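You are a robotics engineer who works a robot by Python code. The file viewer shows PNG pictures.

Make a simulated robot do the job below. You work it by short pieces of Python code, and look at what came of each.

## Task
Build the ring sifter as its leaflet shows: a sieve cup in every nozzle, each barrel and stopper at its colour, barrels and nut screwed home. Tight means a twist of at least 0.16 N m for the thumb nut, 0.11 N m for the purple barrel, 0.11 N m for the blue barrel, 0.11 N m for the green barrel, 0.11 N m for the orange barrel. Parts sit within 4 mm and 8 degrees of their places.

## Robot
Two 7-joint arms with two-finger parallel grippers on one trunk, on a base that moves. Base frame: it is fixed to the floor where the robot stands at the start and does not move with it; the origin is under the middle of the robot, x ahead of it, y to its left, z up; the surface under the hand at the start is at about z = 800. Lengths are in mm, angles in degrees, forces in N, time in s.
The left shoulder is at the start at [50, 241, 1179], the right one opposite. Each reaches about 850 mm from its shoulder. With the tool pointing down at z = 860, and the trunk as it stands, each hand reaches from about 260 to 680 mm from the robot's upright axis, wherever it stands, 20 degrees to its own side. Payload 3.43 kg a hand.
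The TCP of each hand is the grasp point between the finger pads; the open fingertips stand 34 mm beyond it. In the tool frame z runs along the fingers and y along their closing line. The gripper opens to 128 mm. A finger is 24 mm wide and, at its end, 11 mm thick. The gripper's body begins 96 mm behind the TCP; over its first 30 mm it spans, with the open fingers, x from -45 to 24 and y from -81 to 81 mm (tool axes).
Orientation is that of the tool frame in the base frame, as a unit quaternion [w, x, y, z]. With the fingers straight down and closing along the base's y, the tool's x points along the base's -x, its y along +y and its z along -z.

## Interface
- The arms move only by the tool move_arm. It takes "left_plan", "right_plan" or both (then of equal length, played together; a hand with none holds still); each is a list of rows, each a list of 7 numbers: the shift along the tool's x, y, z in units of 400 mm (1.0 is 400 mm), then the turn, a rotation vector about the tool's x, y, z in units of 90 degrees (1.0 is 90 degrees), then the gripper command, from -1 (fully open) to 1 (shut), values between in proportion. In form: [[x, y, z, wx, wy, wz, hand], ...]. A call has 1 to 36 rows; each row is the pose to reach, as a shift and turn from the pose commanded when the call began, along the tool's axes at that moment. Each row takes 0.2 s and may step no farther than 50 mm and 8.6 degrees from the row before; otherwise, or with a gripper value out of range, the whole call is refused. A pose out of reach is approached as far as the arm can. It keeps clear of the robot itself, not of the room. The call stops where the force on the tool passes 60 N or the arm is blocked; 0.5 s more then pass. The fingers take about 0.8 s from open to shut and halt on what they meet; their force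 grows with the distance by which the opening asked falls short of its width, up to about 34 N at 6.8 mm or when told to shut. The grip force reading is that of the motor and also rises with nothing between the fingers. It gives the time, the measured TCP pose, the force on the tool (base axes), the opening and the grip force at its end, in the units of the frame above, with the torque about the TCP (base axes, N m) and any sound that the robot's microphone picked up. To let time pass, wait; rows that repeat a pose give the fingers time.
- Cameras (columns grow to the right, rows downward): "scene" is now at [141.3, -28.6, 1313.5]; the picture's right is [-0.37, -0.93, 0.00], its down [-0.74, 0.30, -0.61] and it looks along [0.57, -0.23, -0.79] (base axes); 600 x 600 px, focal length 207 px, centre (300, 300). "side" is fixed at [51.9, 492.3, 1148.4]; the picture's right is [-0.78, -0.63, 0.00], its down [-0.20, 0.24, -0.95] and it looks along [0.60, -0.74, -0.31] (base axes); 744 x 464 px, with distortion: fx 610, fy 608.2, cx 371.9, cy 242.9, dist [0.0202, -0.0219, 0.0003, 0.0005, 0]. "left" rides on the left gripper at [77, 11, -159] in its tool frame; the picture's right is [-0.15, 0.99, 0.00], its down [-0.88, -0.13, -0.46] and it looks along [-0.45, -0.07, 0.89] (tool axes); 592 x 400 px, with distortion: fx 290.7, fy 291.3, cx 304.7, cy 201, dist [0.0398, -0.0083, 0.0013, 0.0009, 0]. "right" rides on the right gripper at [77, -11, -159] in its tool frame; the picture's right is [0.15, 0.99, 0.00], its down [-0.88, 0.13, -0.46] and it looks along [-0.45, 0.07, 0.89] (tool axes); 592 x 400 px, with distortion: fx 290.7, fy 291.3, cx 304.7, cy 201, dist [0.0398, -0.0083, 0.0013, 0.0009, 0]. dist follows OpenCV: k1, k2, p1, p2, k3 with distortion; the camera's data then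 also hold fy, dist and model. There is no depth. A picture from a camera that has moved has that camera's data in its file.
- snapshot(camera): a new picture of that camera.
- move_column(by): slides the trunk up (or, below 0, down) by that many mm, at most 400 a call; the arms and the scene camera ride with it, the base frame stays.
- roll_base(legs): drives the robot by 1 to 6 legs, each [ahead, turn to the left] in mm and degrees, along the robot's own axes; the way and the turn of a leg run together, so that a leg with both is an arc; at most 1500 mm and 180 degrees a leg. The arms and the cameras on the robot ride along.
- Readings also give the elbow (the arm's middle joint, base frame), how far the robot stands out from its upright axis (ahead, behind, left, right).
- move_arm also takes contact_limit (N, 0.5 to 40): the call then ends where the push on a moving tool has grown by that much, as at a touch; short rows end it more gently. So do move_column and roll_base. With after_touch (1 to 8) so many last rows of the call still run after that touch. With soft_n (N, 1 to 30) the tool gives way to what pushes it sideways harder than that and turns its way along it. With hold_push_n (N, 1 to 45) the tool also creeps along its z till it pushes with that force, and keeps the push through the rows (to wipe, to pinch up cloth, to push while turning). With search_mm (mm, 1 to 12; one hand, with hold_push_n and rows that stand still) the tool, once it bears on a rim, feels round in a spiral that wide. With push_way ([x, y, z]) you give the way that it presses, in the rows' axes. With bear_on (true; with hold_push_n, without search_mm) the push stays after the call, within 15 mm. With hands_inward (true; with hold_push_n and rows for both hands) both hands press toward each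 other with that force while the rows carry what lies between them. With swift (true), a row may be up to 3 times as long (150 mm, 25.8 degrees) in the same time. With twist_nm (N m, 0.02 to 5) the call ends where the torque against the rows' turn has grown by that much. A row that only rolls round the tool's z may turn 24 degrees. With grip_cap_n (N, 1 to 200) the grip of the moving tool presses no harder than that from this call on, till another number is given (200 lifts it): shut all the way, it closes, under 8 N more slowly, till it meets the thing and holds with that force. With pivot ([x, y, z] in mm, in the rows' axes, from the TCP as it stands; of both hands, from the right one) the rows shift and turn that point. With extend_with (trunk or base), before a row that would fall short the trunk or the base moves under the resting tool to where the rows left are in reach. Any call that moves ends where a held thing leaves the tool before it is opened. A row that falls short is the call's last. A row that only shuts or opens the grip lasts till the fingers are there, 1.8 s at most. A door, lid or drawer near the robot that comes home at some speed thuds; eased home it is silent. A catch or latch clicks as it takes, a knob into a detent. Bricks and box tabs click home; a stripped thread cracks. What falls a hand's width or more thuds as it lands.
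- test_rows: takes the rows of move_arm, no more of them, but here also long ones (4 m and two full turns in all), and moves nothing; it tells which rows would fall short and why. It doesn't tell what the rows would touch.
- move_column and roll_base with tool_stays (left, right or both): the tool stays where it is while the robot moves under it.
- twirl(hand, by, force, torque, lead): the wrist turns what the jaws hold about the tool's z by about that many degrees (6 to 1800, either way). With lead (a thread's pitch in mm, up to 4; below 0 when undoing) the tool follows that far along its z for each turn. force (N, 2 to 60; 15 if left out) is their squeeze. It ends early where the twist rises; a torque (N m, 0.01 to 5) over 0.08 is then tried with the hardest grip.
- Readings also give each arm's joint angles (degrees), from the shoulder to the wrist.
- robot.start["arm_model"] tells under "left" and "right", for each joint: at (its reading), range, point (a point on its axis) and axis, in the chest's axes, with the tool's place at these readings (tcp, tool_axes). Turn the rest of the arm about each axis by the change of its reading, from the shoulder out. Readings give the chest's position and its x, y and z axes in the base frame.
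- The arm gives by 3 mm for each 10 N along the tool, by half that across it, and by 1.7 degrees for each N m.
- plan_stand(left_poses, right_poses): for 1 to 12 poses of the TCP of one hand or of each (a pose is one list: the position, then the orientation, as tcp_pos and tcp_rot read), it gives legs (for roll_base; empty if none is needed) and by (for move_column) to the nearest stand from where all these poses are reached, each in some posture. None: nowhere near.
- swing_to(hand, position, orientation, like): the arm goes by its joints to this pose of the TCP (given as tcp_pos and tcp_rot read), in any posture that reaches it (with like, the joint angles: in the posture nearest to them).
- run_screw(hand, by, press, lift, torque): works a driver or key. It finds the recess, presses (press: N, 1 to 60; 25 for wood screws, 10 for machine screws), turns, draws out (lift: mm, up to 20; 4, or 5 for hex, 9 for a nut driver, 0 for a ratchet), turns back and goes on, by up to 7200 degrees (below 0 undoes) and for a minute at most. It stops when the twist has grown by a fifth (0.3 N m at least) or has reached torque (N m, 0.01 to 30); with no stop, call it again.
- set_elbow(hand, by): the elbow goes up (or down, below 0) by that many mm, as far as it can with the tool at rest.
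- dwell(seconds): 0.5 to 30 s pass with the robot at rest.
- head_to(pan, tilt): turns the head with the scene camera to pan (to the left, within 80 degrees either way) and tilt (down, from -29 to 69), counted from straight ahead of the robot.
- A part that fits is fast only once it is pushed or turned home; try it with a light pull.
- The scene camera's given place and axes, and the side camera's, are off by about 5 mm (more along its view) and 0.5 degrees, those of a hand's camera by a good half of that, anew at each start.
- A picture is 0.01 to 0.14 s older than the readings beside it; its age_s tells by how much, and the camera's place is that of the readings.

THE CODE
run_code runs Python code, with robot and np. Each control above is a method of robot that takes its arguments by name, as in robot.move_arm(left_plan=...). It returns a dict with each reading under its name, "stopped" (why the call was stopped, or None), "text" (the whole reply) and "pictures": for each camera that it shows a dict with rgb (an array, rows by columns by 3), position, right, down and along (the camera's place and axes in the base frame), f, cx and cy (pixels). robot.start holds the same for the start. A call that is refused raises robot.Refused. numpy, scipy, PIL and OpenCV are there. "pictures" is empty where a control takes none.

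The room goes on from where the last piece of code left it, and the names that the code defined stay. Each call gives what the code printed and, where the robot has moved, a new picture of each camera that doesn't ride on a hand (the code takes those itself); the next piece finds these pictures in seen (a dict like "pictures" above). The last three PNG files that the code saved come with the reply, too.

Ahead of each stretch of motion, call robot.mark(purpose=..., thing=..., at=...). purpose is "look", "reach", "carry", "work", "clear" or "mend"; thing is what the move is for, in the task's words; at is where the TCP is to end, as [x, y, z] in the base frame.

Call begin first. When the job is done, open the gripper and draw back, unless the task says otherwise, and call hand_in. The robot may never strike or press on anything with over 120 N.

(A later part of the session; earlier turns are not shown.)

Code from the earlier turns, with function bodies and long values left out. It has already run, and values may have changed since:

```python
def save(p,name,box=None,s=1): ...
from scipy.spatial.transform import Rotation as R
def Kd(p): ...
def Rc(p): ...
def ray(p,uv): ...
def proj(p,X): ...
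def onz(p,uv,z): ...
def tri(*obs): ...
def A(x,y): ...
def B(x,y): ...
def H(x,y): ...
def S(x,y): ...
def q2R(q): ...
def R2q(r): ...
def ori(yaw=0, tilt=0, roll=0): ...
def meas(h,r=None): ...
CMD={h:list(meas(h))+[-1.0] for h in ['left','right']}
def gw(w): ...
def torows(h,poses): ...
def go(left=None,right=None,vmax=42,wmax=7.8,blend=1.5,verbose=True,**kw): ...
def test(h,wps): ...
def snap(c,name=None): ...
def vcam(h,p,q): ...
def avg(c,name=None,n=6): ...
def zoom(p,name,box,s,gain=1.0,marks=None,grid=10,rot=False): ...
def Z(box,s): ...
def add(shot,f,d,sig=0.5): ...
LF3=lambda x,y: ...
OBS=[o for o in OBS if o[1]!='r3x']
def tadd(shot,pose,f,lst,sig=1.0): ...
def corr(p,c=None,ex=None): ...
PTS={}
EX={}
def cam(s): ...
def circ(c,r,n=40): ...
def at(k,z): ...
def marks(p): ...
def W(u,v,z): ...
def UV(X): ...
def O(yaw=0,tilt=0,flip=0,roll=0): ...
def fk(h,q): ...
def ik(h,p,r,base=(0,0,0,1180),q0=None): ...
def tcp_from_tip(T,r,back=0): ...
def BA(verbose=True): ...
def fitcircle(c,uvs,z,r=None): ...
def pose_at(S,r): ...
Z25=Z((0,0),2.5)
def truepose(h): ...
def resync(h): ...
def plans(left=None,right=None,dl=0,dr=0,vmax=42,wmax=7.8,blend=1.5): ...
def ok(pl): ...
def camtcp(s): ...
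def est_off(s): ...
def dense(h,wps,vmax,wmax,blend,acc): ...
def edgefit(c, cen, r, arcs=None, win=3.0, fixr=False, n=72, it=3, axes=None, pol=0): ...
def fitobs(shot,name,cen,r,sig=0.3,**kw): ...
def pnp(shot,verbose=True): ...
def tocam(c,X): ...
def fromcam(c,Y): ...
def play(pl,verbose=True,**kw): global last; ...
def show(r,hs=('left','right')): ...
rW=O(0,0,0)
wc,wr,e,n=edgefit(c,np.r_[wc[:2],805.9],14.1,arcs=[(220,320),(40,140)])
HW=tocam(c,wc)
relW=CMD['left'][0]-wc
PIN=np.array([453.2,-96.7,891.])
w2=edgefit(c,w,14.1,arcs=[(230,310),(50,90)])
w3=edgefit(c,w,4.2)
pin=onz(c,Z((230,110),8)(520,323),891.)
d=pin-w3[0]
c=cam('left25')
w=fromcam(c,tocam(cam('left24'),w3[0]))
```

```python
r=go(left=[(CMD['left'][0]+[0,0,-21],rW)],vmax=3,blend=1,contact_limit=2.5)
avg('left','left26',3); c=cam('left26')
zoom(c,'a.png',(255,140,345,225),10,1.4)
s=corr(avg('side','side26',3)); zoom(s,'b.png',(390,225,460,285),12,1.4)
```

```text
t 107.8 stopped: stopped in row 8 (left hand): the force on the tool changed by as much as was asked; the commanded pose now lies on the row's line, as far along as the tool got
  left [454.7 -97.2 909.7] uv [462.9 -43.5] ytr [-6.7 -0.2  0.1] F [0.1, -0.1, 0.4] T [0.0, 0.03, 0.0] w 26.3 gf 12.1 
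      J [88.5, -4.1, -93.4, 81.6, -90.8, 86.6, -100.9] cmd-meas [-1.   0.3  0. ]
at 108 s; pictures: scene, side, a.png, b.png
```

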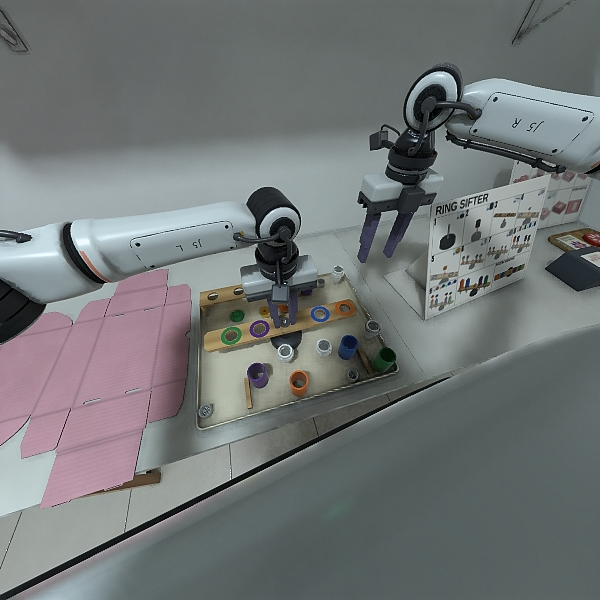

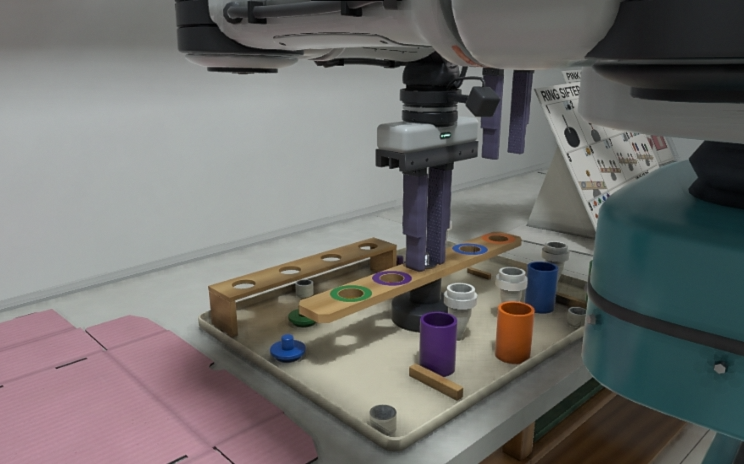

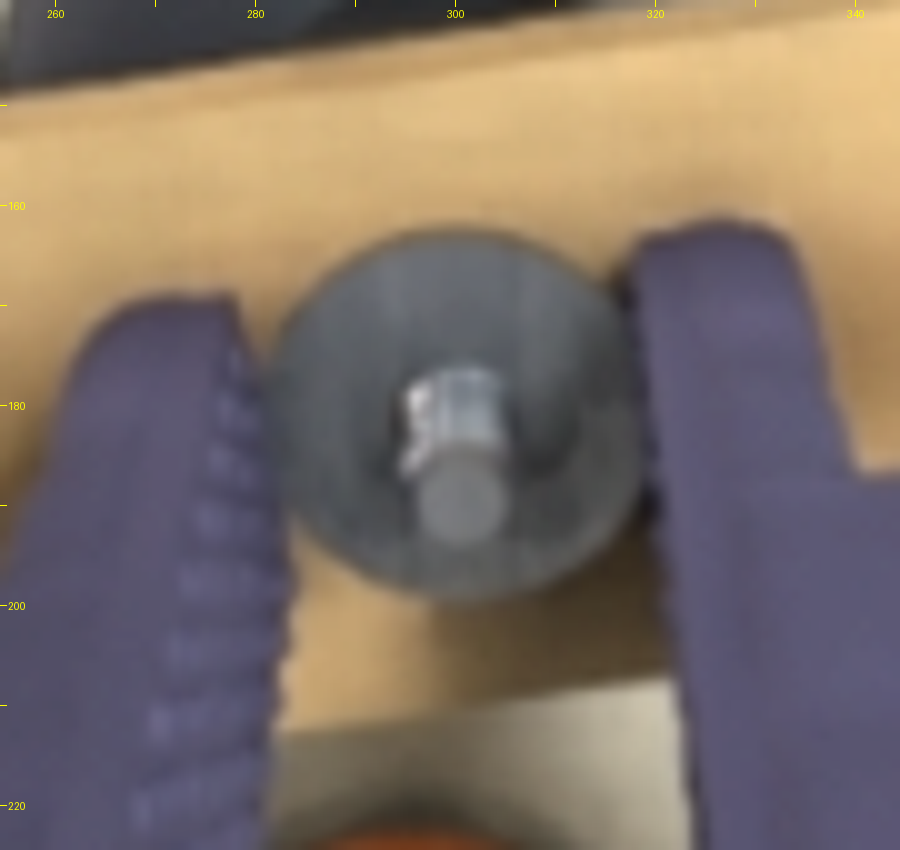

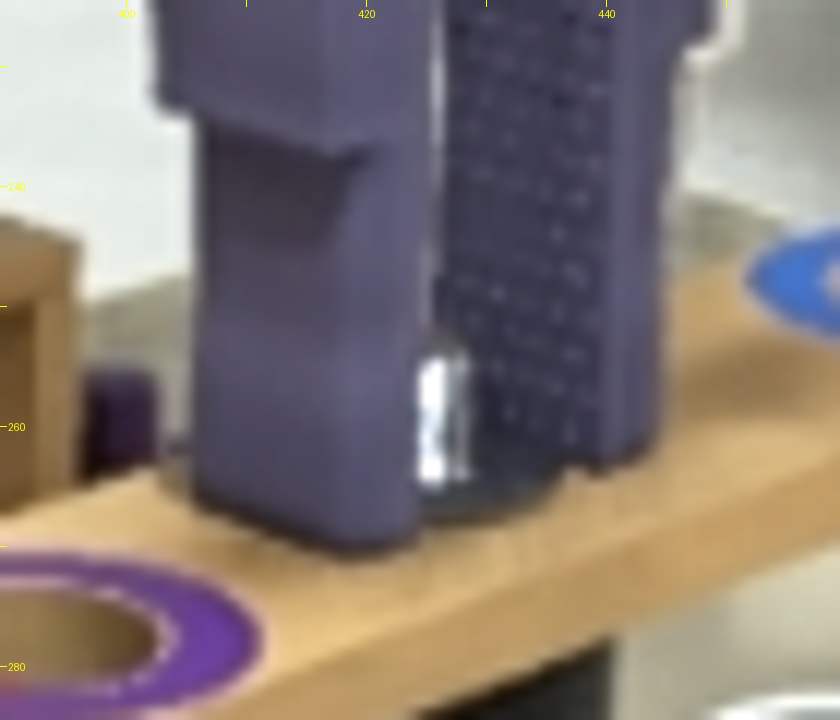

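```python
robot.mark(purpose='clear',thing='washer',at=list(CMD['left'][0]+[0,0,35]))
play({'left':[(CMD['left'][0],rW,gw(38))]},verbose=False)
rH=O(90.4,-50,0); TH_=W(461.5,108,866)
Lw=[(CMD['left'][0]+[0,0,40],rW,gw(38),25),(W(462,90,965),O(45,0,0)*R.from_euler('y',0),gw(66)),(tcp_from_tip(TH_,rH,45)+[0,0,12],O(90.4,-45,0),gw(66)),(tcp_from_tip(TH_,rH,25),rH,gw(66),15)]
Lw[1]=(W(462,90,965),R.from_rotvec(W(1,0,0)*np.radians(-18))*O(45,0,0),gw(66))
rN=O(0,0,0)
Rw=[(W(535,-150,985),O(0,0,90),gw(42)),(at('nut',935),rN,gw(42)),(at('nut',880),rN,gw(42),25)]
pl=plans(Lw,Rw,dr=1)
print(len(pl['left']),UV(pl['left'][-1][1].apply([0,0,1])*100),UV(Lw[1][1].apply([0,0,100])))
if ok(pl):
    robot.mark(purpose='reach',thing='thumb nut, and the bar to steady it',at=list(at('nut',841)))
    play(pl)
    avg('left','left27',3);avg('right','right27',4)
    zoom(cam('left27'),'a.png',(100,0,500,300),3,1.2)
    c=cam('right27');zoom(c,'b.png',(100,0,500,300),3.5,1.2,[proj(c,PTS[k]) for k in['nut','sgreen','sorange','r4','r2','r3','pin','hP']])
```

```text
28 [  0.5 -76.6 -64.3] [  0.  -30.9 -95.1]
t 114.9 stopped: None
  left [477.5  97.4 903.6] uv [462.9 152.4] ytr [ 84.  -49.9   0.3] F [-0.9, -0.3, 0.0] T [0.02, 0.01, -0.03] w 66.4 gf 0.0 
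      J [62.8, 54.7, -76.6, 103.1, -62.9, 56.0, -64.9] cmd-meas [-1.6  0.9  0.3]
  right [543.7 -66.3 880. ] uv [547.7  -2.4] ytr [-6.8  0.1  0.1] F [-0.1, 0.2, -1.0] T [0.01, -0.02, -0.04] w 41.9 gf 0.0 
      J [87.8, 20.0, -97.5, 85.7, -91.6, 81.5, -107.4] cmd-meas [ 1.2 -0.3  0. ]
at 115 s; pictures: scene, side, a.png, b.png
```

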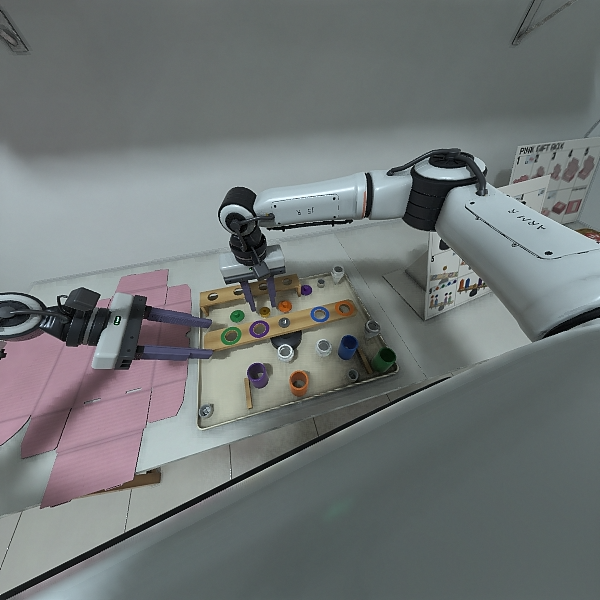

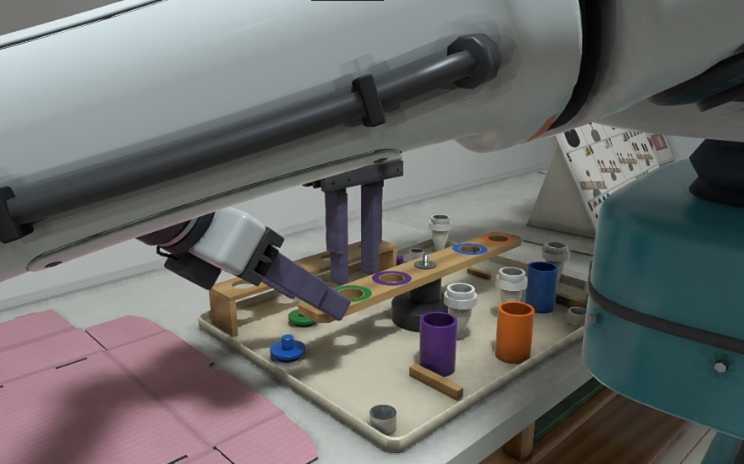

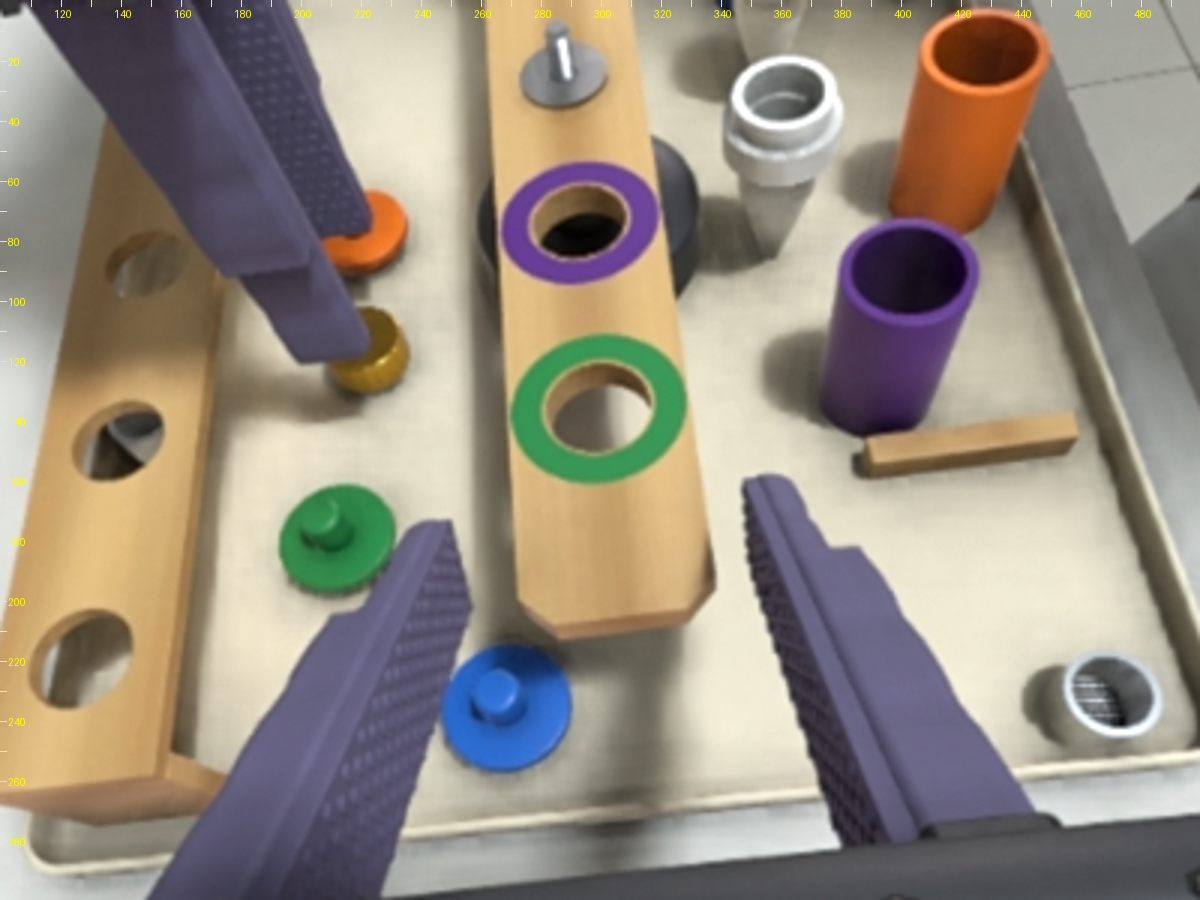

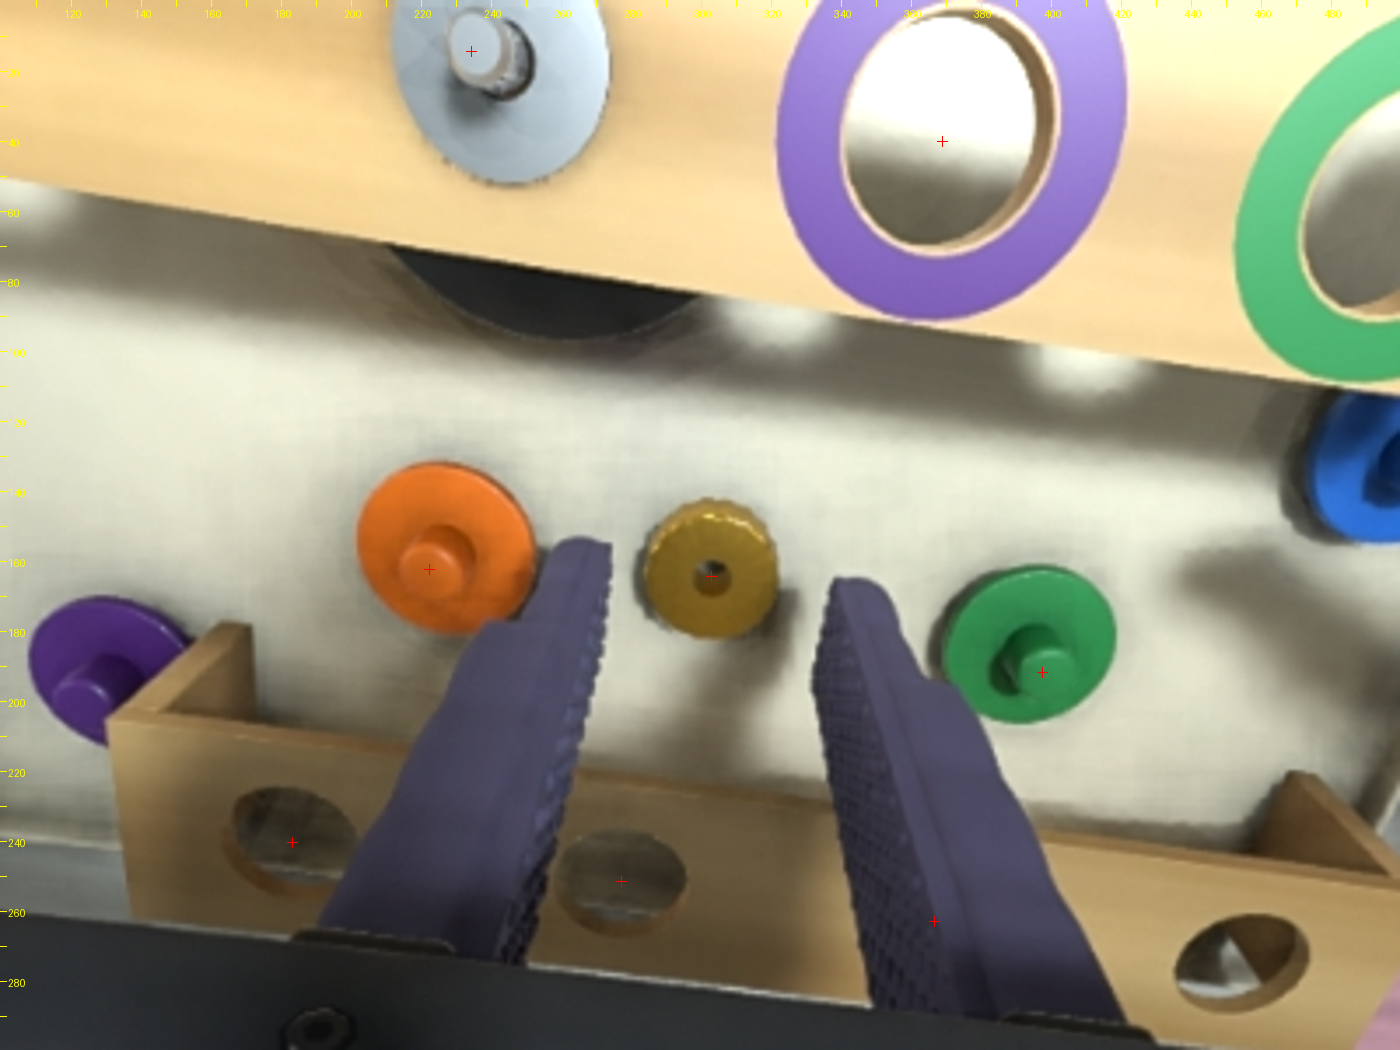

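```python
add('right27',Z((100,0),3.5),dict(sorange=(432,569),sgreen=(1045,674),r3=(622,883),r1=(1242,963),pin=(474,47,.7),spurple=(80,697,.8)))
fitobs('right27','nut',PTS['nut'],4.2,win=1.5); fitobs('right27','hP',PTS['hP'],23.4,arcs=[(330,210)])
Z3b=Z((100,0),3)
add('left27',Z3b,dict(r1=(81,659),r2=(119,440),r3=(148,264,.7),sblue=(496,690),sgreen=(322,517),noz1=(785,93),purple=(909,272,.7),orange=(985,54,.7),pin=(557,30,.7)))
fitobs('left27','hG',PTS['hG'],23.4); fitobs('left27','hP',PTS['hP'],23.4); fitobs('left27','cupA',PTS['cupA'],9.9,win=1.5,pol=1)
BA()
print([(k,UV(PTS[k])) for k in('hO','hB','hP','hG','pin','nut')])
oL=est_off('left27'); oR=est_off('right27'); print(oL,oR)
TH_=W(UV(PTS['hG'])[0]-0.1,108,866)
pl=plans([(tcp_from_tip(TH_,rH)+oL,rH)],[(at('nut',841.3)+oR,rN)],vmax=12)
r=play(pl,contact_limit=6)
if not r['stopped']:
    play({h:[(CMD[h][0],CMD[h][1],1.0)] for h in CMD},grip_cap_n=200)
    avg('left','left28',3);avg('right','right28',4)
    zoom(cam('left28'),'a.png',(100,0,500,300),3,1.2)
    c=cam('right28');zoom(c,'b.png',(240,120,370,230),8,1.4)
```

```text
nut [549.5  -2.4 819.4] r 4.23 e 0.05 n 69
hP [461.3  17.3 875.4] r 23.46 e 0.04 n 43
hG [459.5  81.8 875.5] r 23.27 e 0.06 n 70
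hP [459.9  16.6 875.4] r 23.22 e 0.01 n 60
cupA [330.7 158.9 821.1] r 9.97 e 0.07 n 72
{'scene': [3.42, -0.3, 9.25, 0.17, -0.3, -0.3], 'side': [-0.45, 4.39, 2.55, 0.35, 0.48, 0.16], 'left': [2.2, -3.88, 0.9, -0.2, -0.18, 0.19], 'right': [0.45, -0.51, 4.28, 0.07, -0.06, 0.23]}
rms 0.7376453281214836 [('left1', 'tool', array([ 0.1, -2.4])), ('left1', 'tool', array([1.5, 2.5])), ('left1', 'tool', array([-2.7, -1.2])), ('left1', 'tool', array([-2. ,  0.8])), ('left15', 'nut', array([-1.4, -0.4])), ('left15', 'noz1', array([ 2.1, -0.5])), ('left24', 'sgreen', array([1. , 1.4])), ('left24', 'sorange', array([0.1, 2.9])), ('right0', 'spurple', array([0.1, 1.3])), ('right0', 'tool', array([ 3.5, -0.3])), ('right0', 'tool', array([ 3.3, -0.6])), ('right0', 'tool', array([ 0.6, -2. ])), ('right13', 'blue', array([-0.4, -1.5])), ('right2', 'spurple', array([0. , 1.5])), ('right2', 'cupC', array([-0.1, -1.4])), ('right27', 'spurple', array([0.7, 1.7])), ('right6', 'spurple', array([ 1.4, -0.9])), ('right6', 'cupC', array([0.1, 1.4])), ('scene1', 'sblue', array([-1.1, -1.4])), ('side1', 'tool', array([ 1.7, -0.7]))]
[('hO', array([ 463.6, -199.4,  875.3])), ('hB', array([ 463.2, -134.4,  874.7])), ('hP', array([461.6,  16.7, 875.6])), ('hG', array([461.1,  81.9, 875.7])), ('pin', array([462.1, -44. , 890.2])), ('nut', array([549.1,  -2.7, 819.5]))]
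[-1.2  1.   0. ] [ 1.9 -0.3  0.3]
t 116.9 stopped: None
  left [472.4  80.  886.4] uv [459.8 134.6] ytr [ 84.1 -50.    0.4] F [-0.8, -0.8, 0.6] T [0.03, 0.01, 0.01] w 66.4 gf 0.0 
      J [61.4, 52.4, -77.8, 103.1, -65.3, 53.3, -63.7] cmd-meas [-0.2  0.4  1.5]
  right [544.7 -66.6 841.7] uv [548.8  -2.6] ytr [-6.8  0.1  0.1] F [-0.5, -0.2, 0.2] T [-0.03, -0.03, 0.0] w 41.9 gf 0.0 
      J [84.1, 19.0, -99.4, 83.0, -94.3, 78.1, -108.3] cmd-meas [ 2.2 -0.4 -0.1]
t 118.2 stopped: None
  left [472.5  80.  886.5] uv [459.9 134.6] ytr [ 84.1 -50.    0.4] F [0.1, -1.0, -0.4] T [-0.03, -0.02, 0.0] w 47.1 gf 33.6 
      J [61.4, 52.4, -77.8, 103.1, -65.3, 53.3, -63.7] cmd-meas [-0.3  0.4  1.4]
  right [544.7 -66.5 841.7] uv [548.7  -2.5] ytr [-6.8  0.1  0.1] F [0.7, 0.4, 0.7] T [0.03, -0.02, -0.02] w 29.2 gf 33.9 
      J [84.1, 19.0, -99.4, 83.1, -94.3, 78.0, -108.3] cmd-meas [ 2.2 -0.5 -0.1]
at 118 s; pictures: scene, side, a.png, b.png
```

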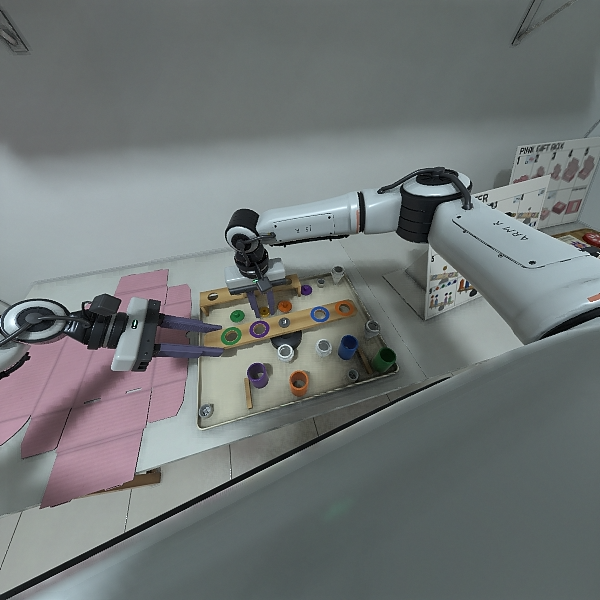

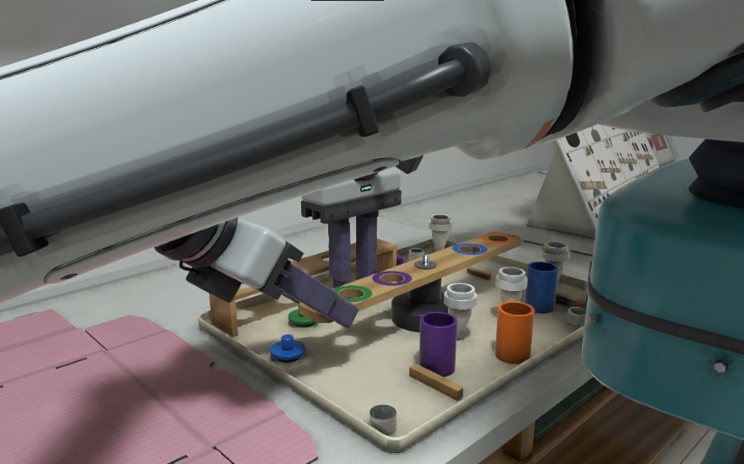

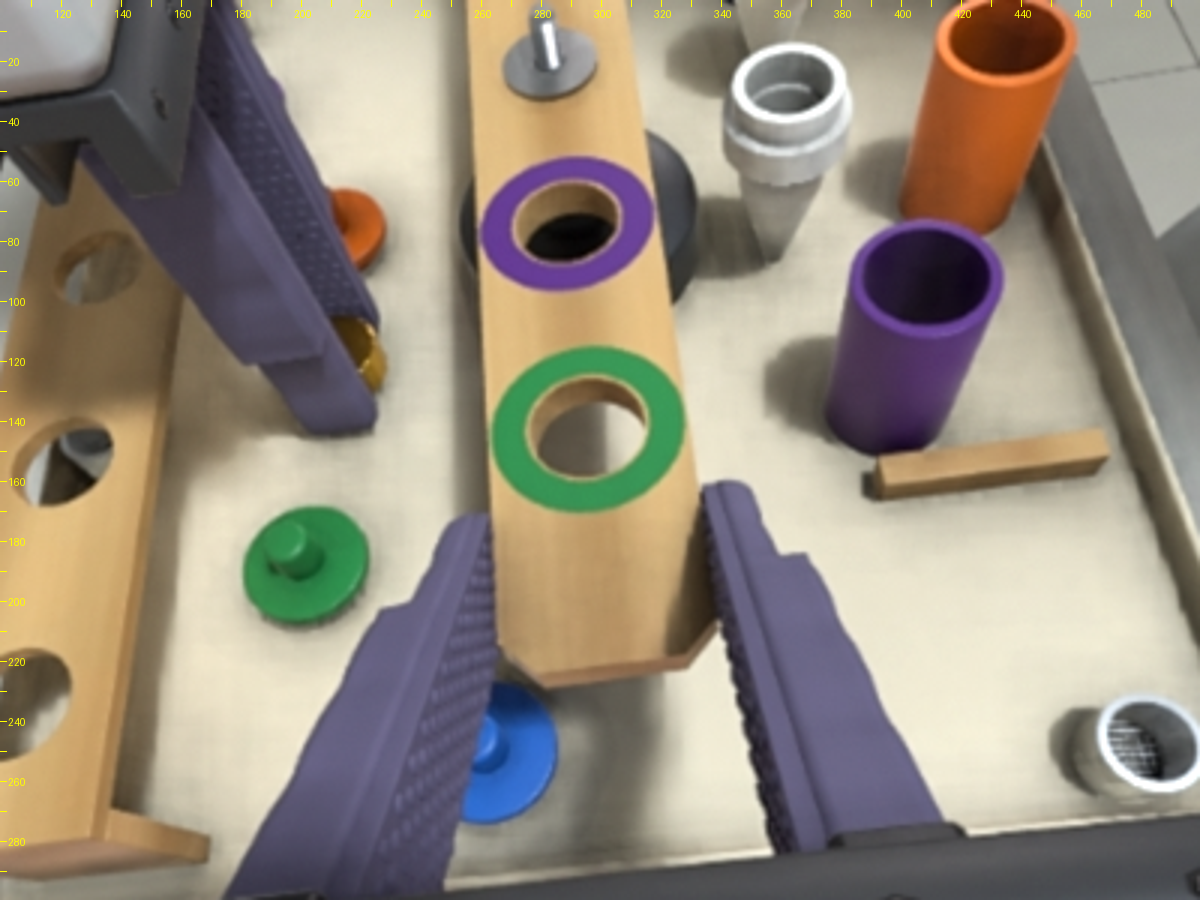

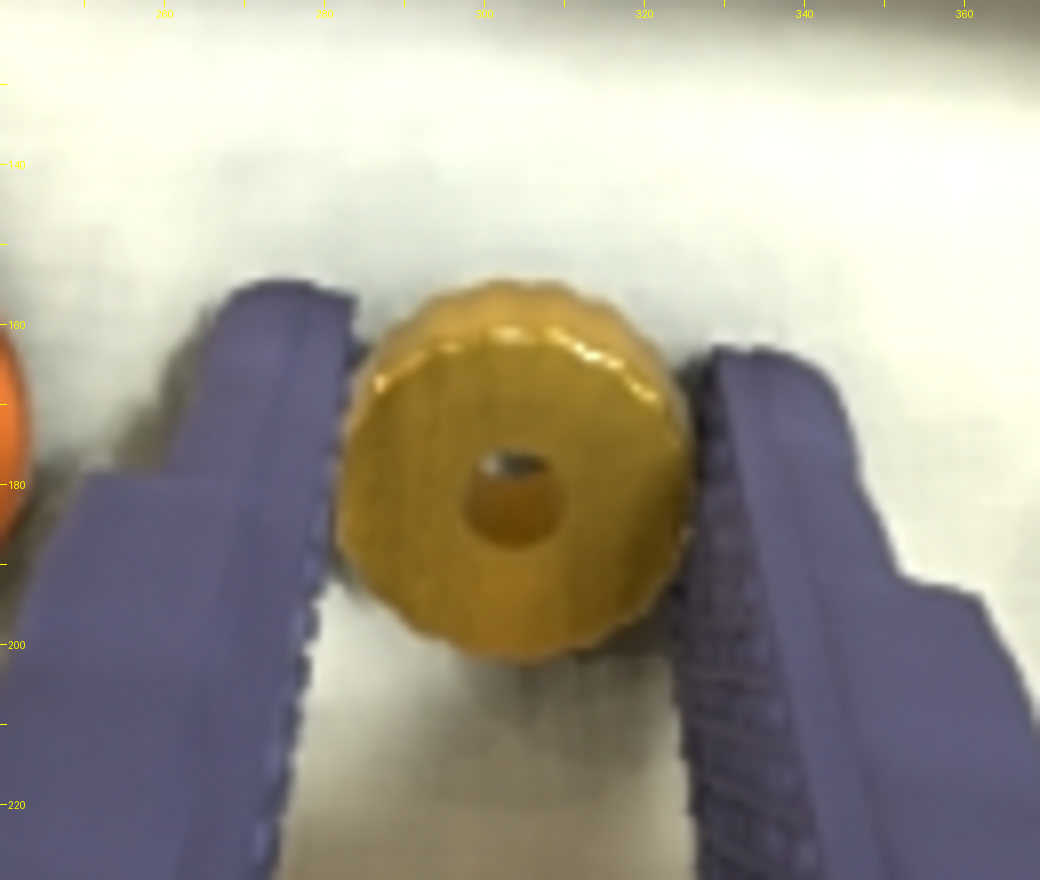

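```python
c=cam('right28'); nc,nr,e,n=edgefit(c,PTS['nut'],4.2,arcs=[(340,200)],win=2); print(UV(nc),nr,e,edgefit(c,nc,15,arcs=[(30,150)]))
HN=tocam(c,nc); relN=CMD['right'][0]-np.r_[nc[:2],804.3]; print(relN)
for i,o in enumerate(OBS):
    if o[1]=='nut': OBS[i]=(o[0],'nut_old',*o[2:])
PTS['nut_old']=PTS['nut']
PIN=PTS['pin'].copy()
robot.mark(purpose='carry',thing='thumb nut',at=list(PIN+relN))
r=go(right=[(CMD['right'][0]+[0,0,95],rN,1.0,30),(PIN+W(26,0,5)+relN,rN,1.0,20)])
avg('right','right29',4); c=cam('right29')
zoom(c,'a.png',(240,100,370,220),8,1.2,[proj(c,circ(fromcam(c,HN),4.2,16)),proj(c,PIN)])
```

```text
[549.6  -1.7 819.5] 4.151993410915866 0.056953576833222955 (array([544.7, -65.5, 819.5]), np.float64(15.391211761066206), 0.127549163631552, 22)
[ 1.3 -1.2 37.3]
t 120.6 stopped: None
  right [ 478.  -103.3  931.6] uv [486.8 -46.8] ytr [-6.8  0.1  0.1] F [0.0, -0.1, -0.7] T [0.02, 0.0, 0.0] w 29.2 gf 33.4 
      J [92.6, 31.6, -94.3, 106.3, -88.8, 86.5, -98.7] cmd-meas [2.9 1.5 0.9]
at 121 s; pictures: scene, side, a.png
```

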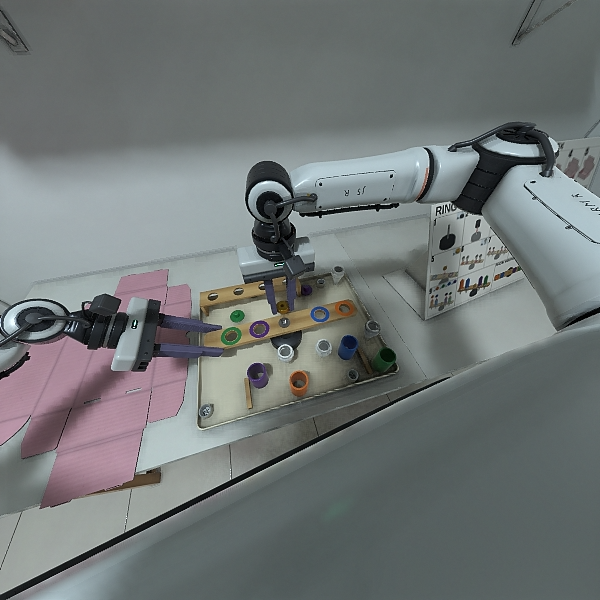

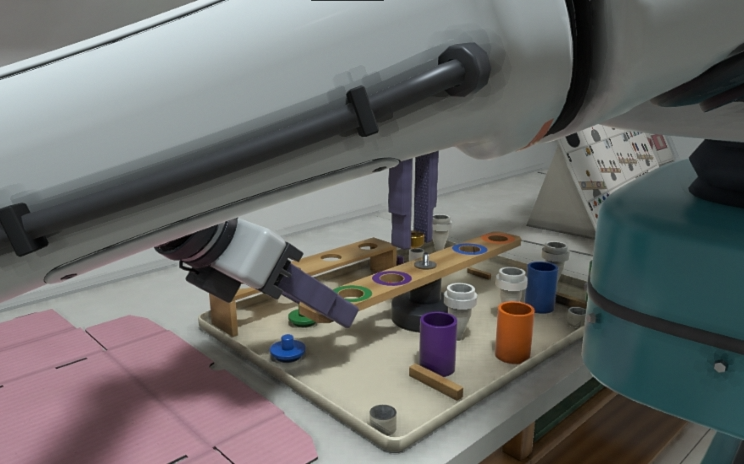

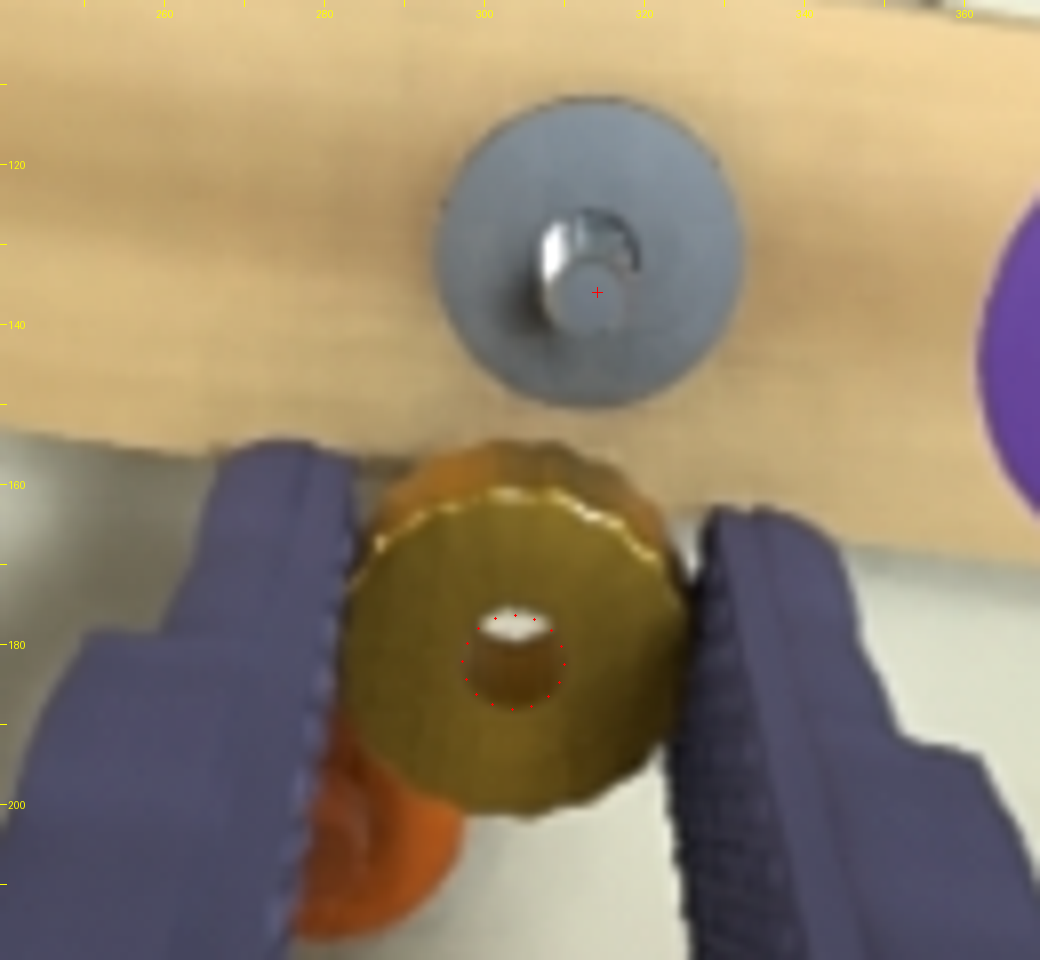

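```python
c=cam('right29'); nt=fromcam(c,HN)
pin=onz(c,Z((240,100),8)(592,299),890.4); ws=edgefit(c,np.r_[pin[:2],877.],14.1)
print(nt,pin,ws)
d=0.5*(pin+ws[0])-nt; print(d)
p0=CMD['right'][0]+[d[0],d[1],0]
go(right=[(p0+[0,0,-1.5],rN)],vmax=12,blend=1,verbose=False)
r=go(right=[(p0+[0,0,-21],rN)],vmax=2.5,blend=1,contact_limit=3)
avg('right','right30',3); c=cam('right30')
zoom(c,'a.png',(240,120,370,230),7,1.2)
zoom(avg('left','left30',3),'b.png',(230,0,340,70),9,1.2)
```

```text
[ 479.7 -103.8  909.5] [454.3 -98.  890.4] (array([454.1, -97.9, 877. ]), np.float64(14.151887013727325), 0.06955715686317374, 72)
[-25.5   5.8 -25.8]
t 123.0 stopped: stopped in row 3 (right hand): the force on the tool changed by as much as was asked; the commanded pose now lies on the row's line, as far along as the tool got
  right [454.1 -96.9 927.5] uv [462.3 -43.3] ytr [-6.8  0.1  0.1] F [-0.7, -0.5, -1.0] T [0.01, 0.01, 0.01] w 29.2 gf 33.2 
      J [92.2, 31.7, -94.4, 111.2, -89.5, 86.3, -93.9] cmd-meas [ 1.3  0.9 -0. ]
at 123 s; pictures: scene, side, a.png, b.png
```

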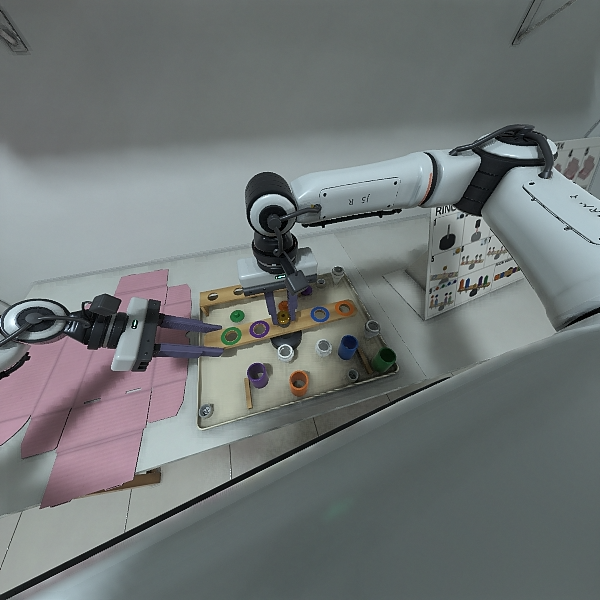

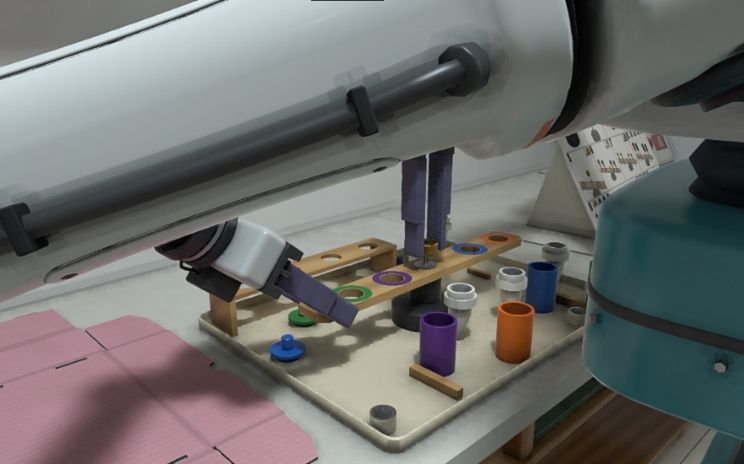

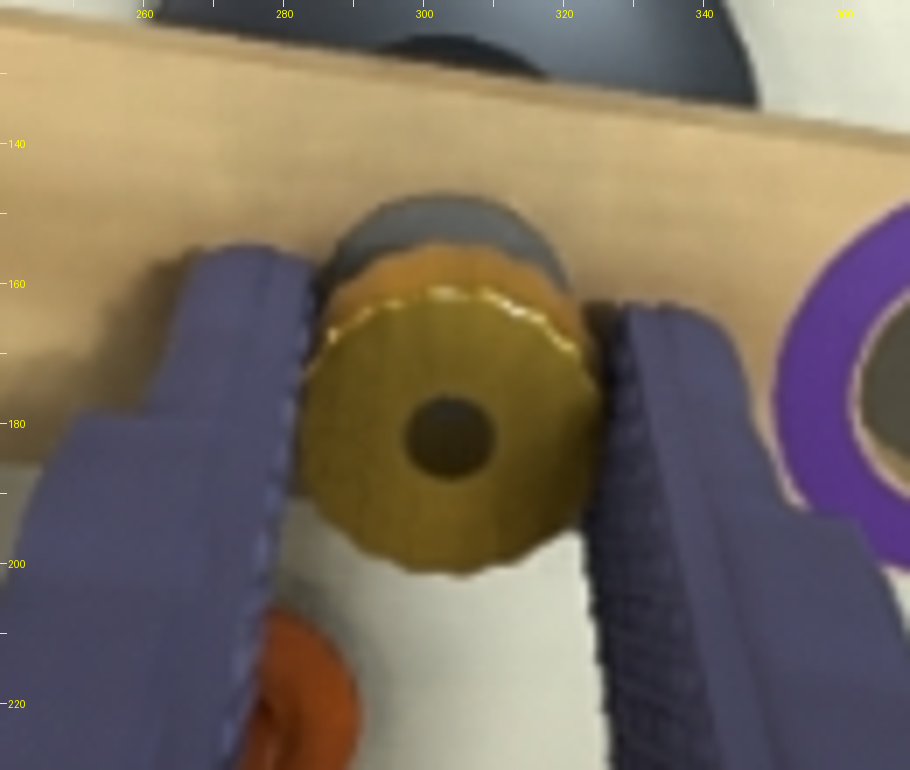

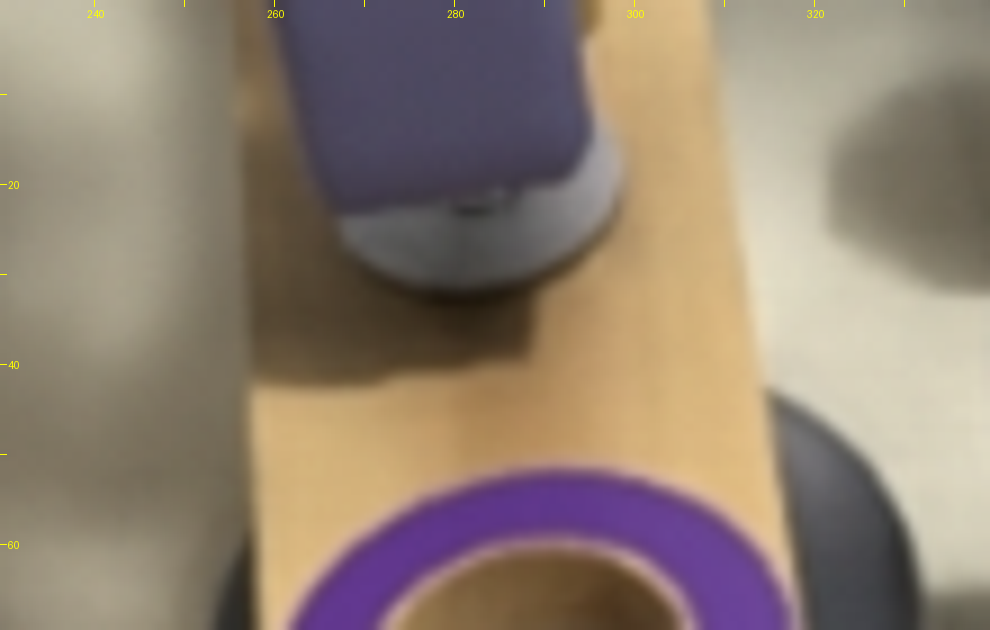

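```python
c=cam('right30'); nt=fromcam(c,HN)
ws=edgefit(c,np.r_[nt[:2],877.],14.15,arcs=[(225,315)],fixr=True); print(nt,ws, np.round(UV(ws[0]-nt),2).tolist())
def turn(h,deg,step=20,**kw):
    p,r,g=CMD[h]; n=int(np.ceil(abs(deg)/step))
    return play({h:[(p,r*R.from_euler('z',deg*(i+1)/n,degrees=True),g) for i in range(n)]},**kw)
robot.mark(purpose='work',thing='thumb nut',at=list(CMD['right'][0]+[0,0,-13]))
r=turn('right',120,step=15,hold_push_n=5,twist_nm=0.2)
print(r['text'][-400:])
avg('right','right31',3); c=cam('right31')
zoom(c,'a.png',(240,120,370,230),7,1.2)
zoom(avg('left','left30',3),'b.png',(230,0,340,70),9,1.2)
```

```text
[454.1 -96.  906.2] (array([453. , -96.7, 877. ]), 14.15, 0.07851437782673862, 18) [-0.95, -0.85, -29.23]
t 125.1 stopped: None
  right [452.6 -96.4 921.3] uv [460.8 -42.9] ytr [-126.9    0.3    0. ] F [-1.4, -4.9, 5.4] T [-0.17, 0.12, 0.05] w 29.2 gf 33.5 
      J [89.6, 31.6, -92.9, 110.9, -91.3, 87.5, 26.2] cmd-meas [0. 0. 0.]
9, -91.3, 87.5, 26.2]
right_elbow: [375.5, -384.7, 1171.0]
right joints allow a turn about the tool's z of: [140.0, -190.0]
trunk travel left (down, up): [-346.0, 55.0]
robot x, y, heading: [53.3, -0.1, -0.4]
stands out: [495.0, 280.0, 541.0, 444.0]
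chest position: [55.3, 0.1, 1174.3]
chest axes: [[1.0, -0.0001, 0.0005], [0.0001, 1.0, 0.0005], [-0.0005, -0.0005, 1.0]]
head pan, tilt: [-21.9, 52.5]
at 125 s; pictures: scene, side, a.png, b.png
```

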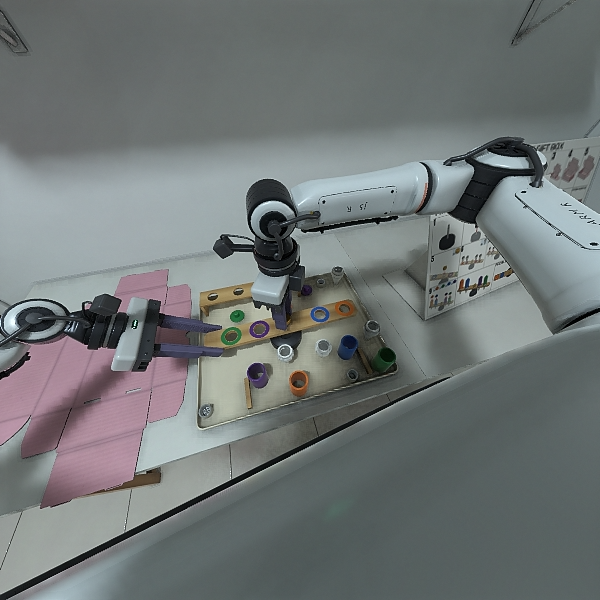

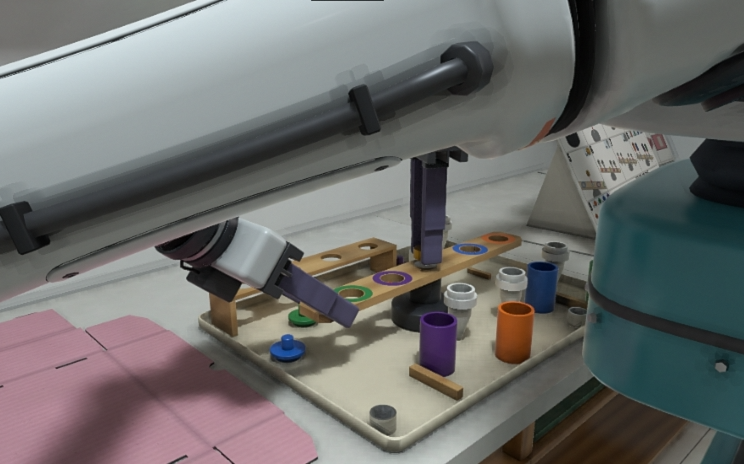

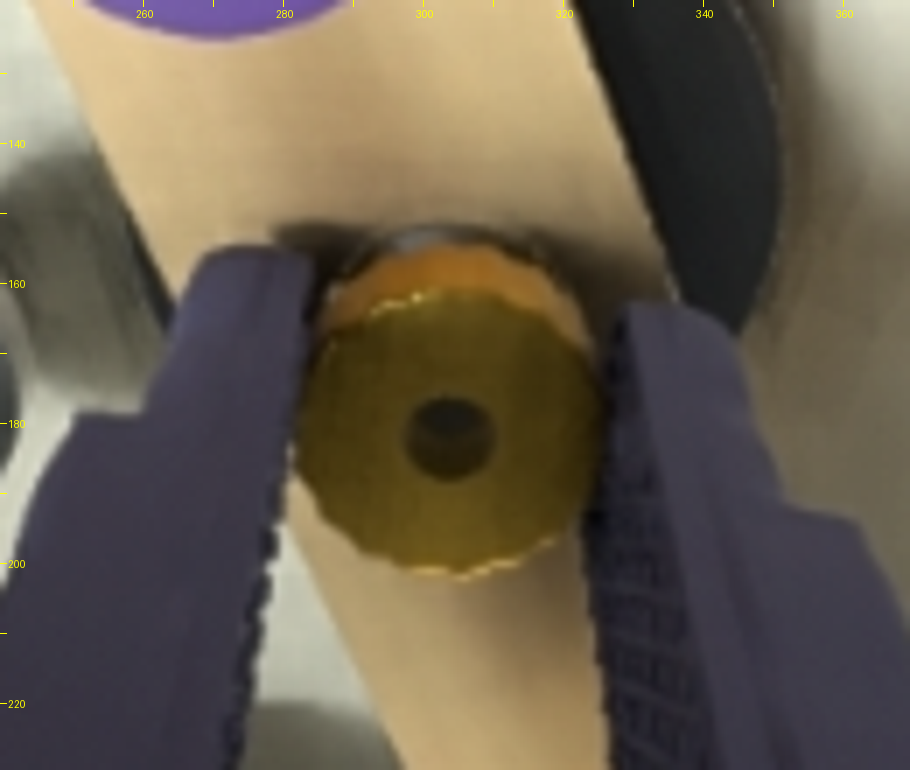

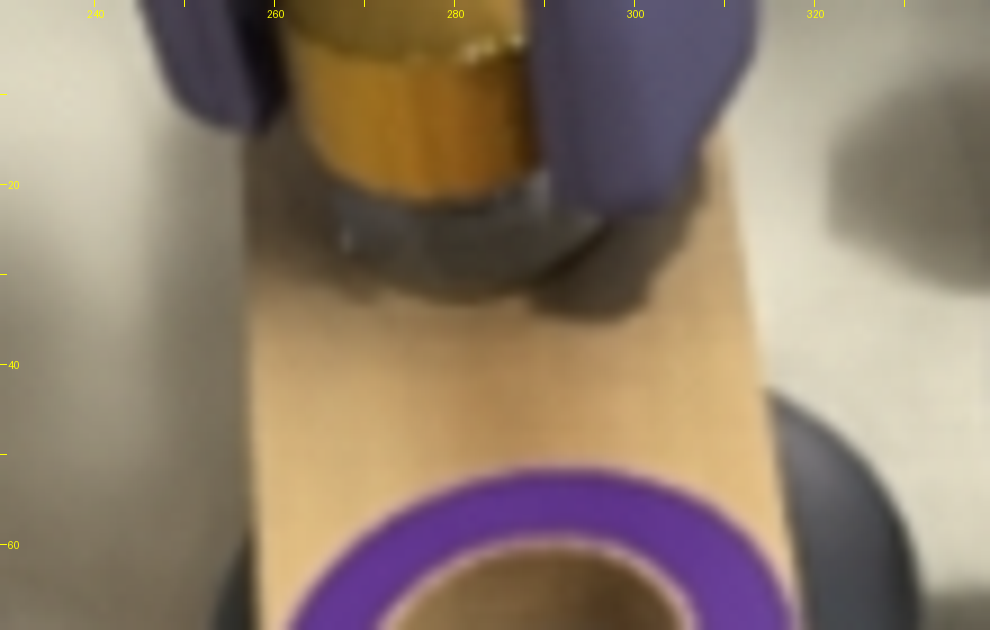

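```python
p,rr_,g=CMD['right']; p=p+[-0.2,-0.7,0]
r=play({'right':[(p,rr_*R.from_euler('z',a,degrees=True),g) for a in np.linspace(0,135,8)[1:]]},hold_push_n=5,twist_nm=0.2)
c=cam(avg('right','right31',3) and 'right31')
zoom(c,'a.png',(240,120,370,230),7,1.2)
zoom(avg('left','left31',3),'b.png',(230,0,340,70),9,1.2)
```

```text
t 127.0 stopped: None
  right [452.7 -96.  920.8] uv [460.8 -42.5] ytr [98.4  0.   0.2] F [-2.0, -2.7, 3.9] T [0.0, -0.03, 0.02] w 29.2 gf 33.3 
      J [86.4, 31.8, -89.4, 111.0, -93.2, 90.0, 160.9] cmd-meas [0. 0. 0.]
at 127 s; pictures: scene, side, a.png, b.png
```

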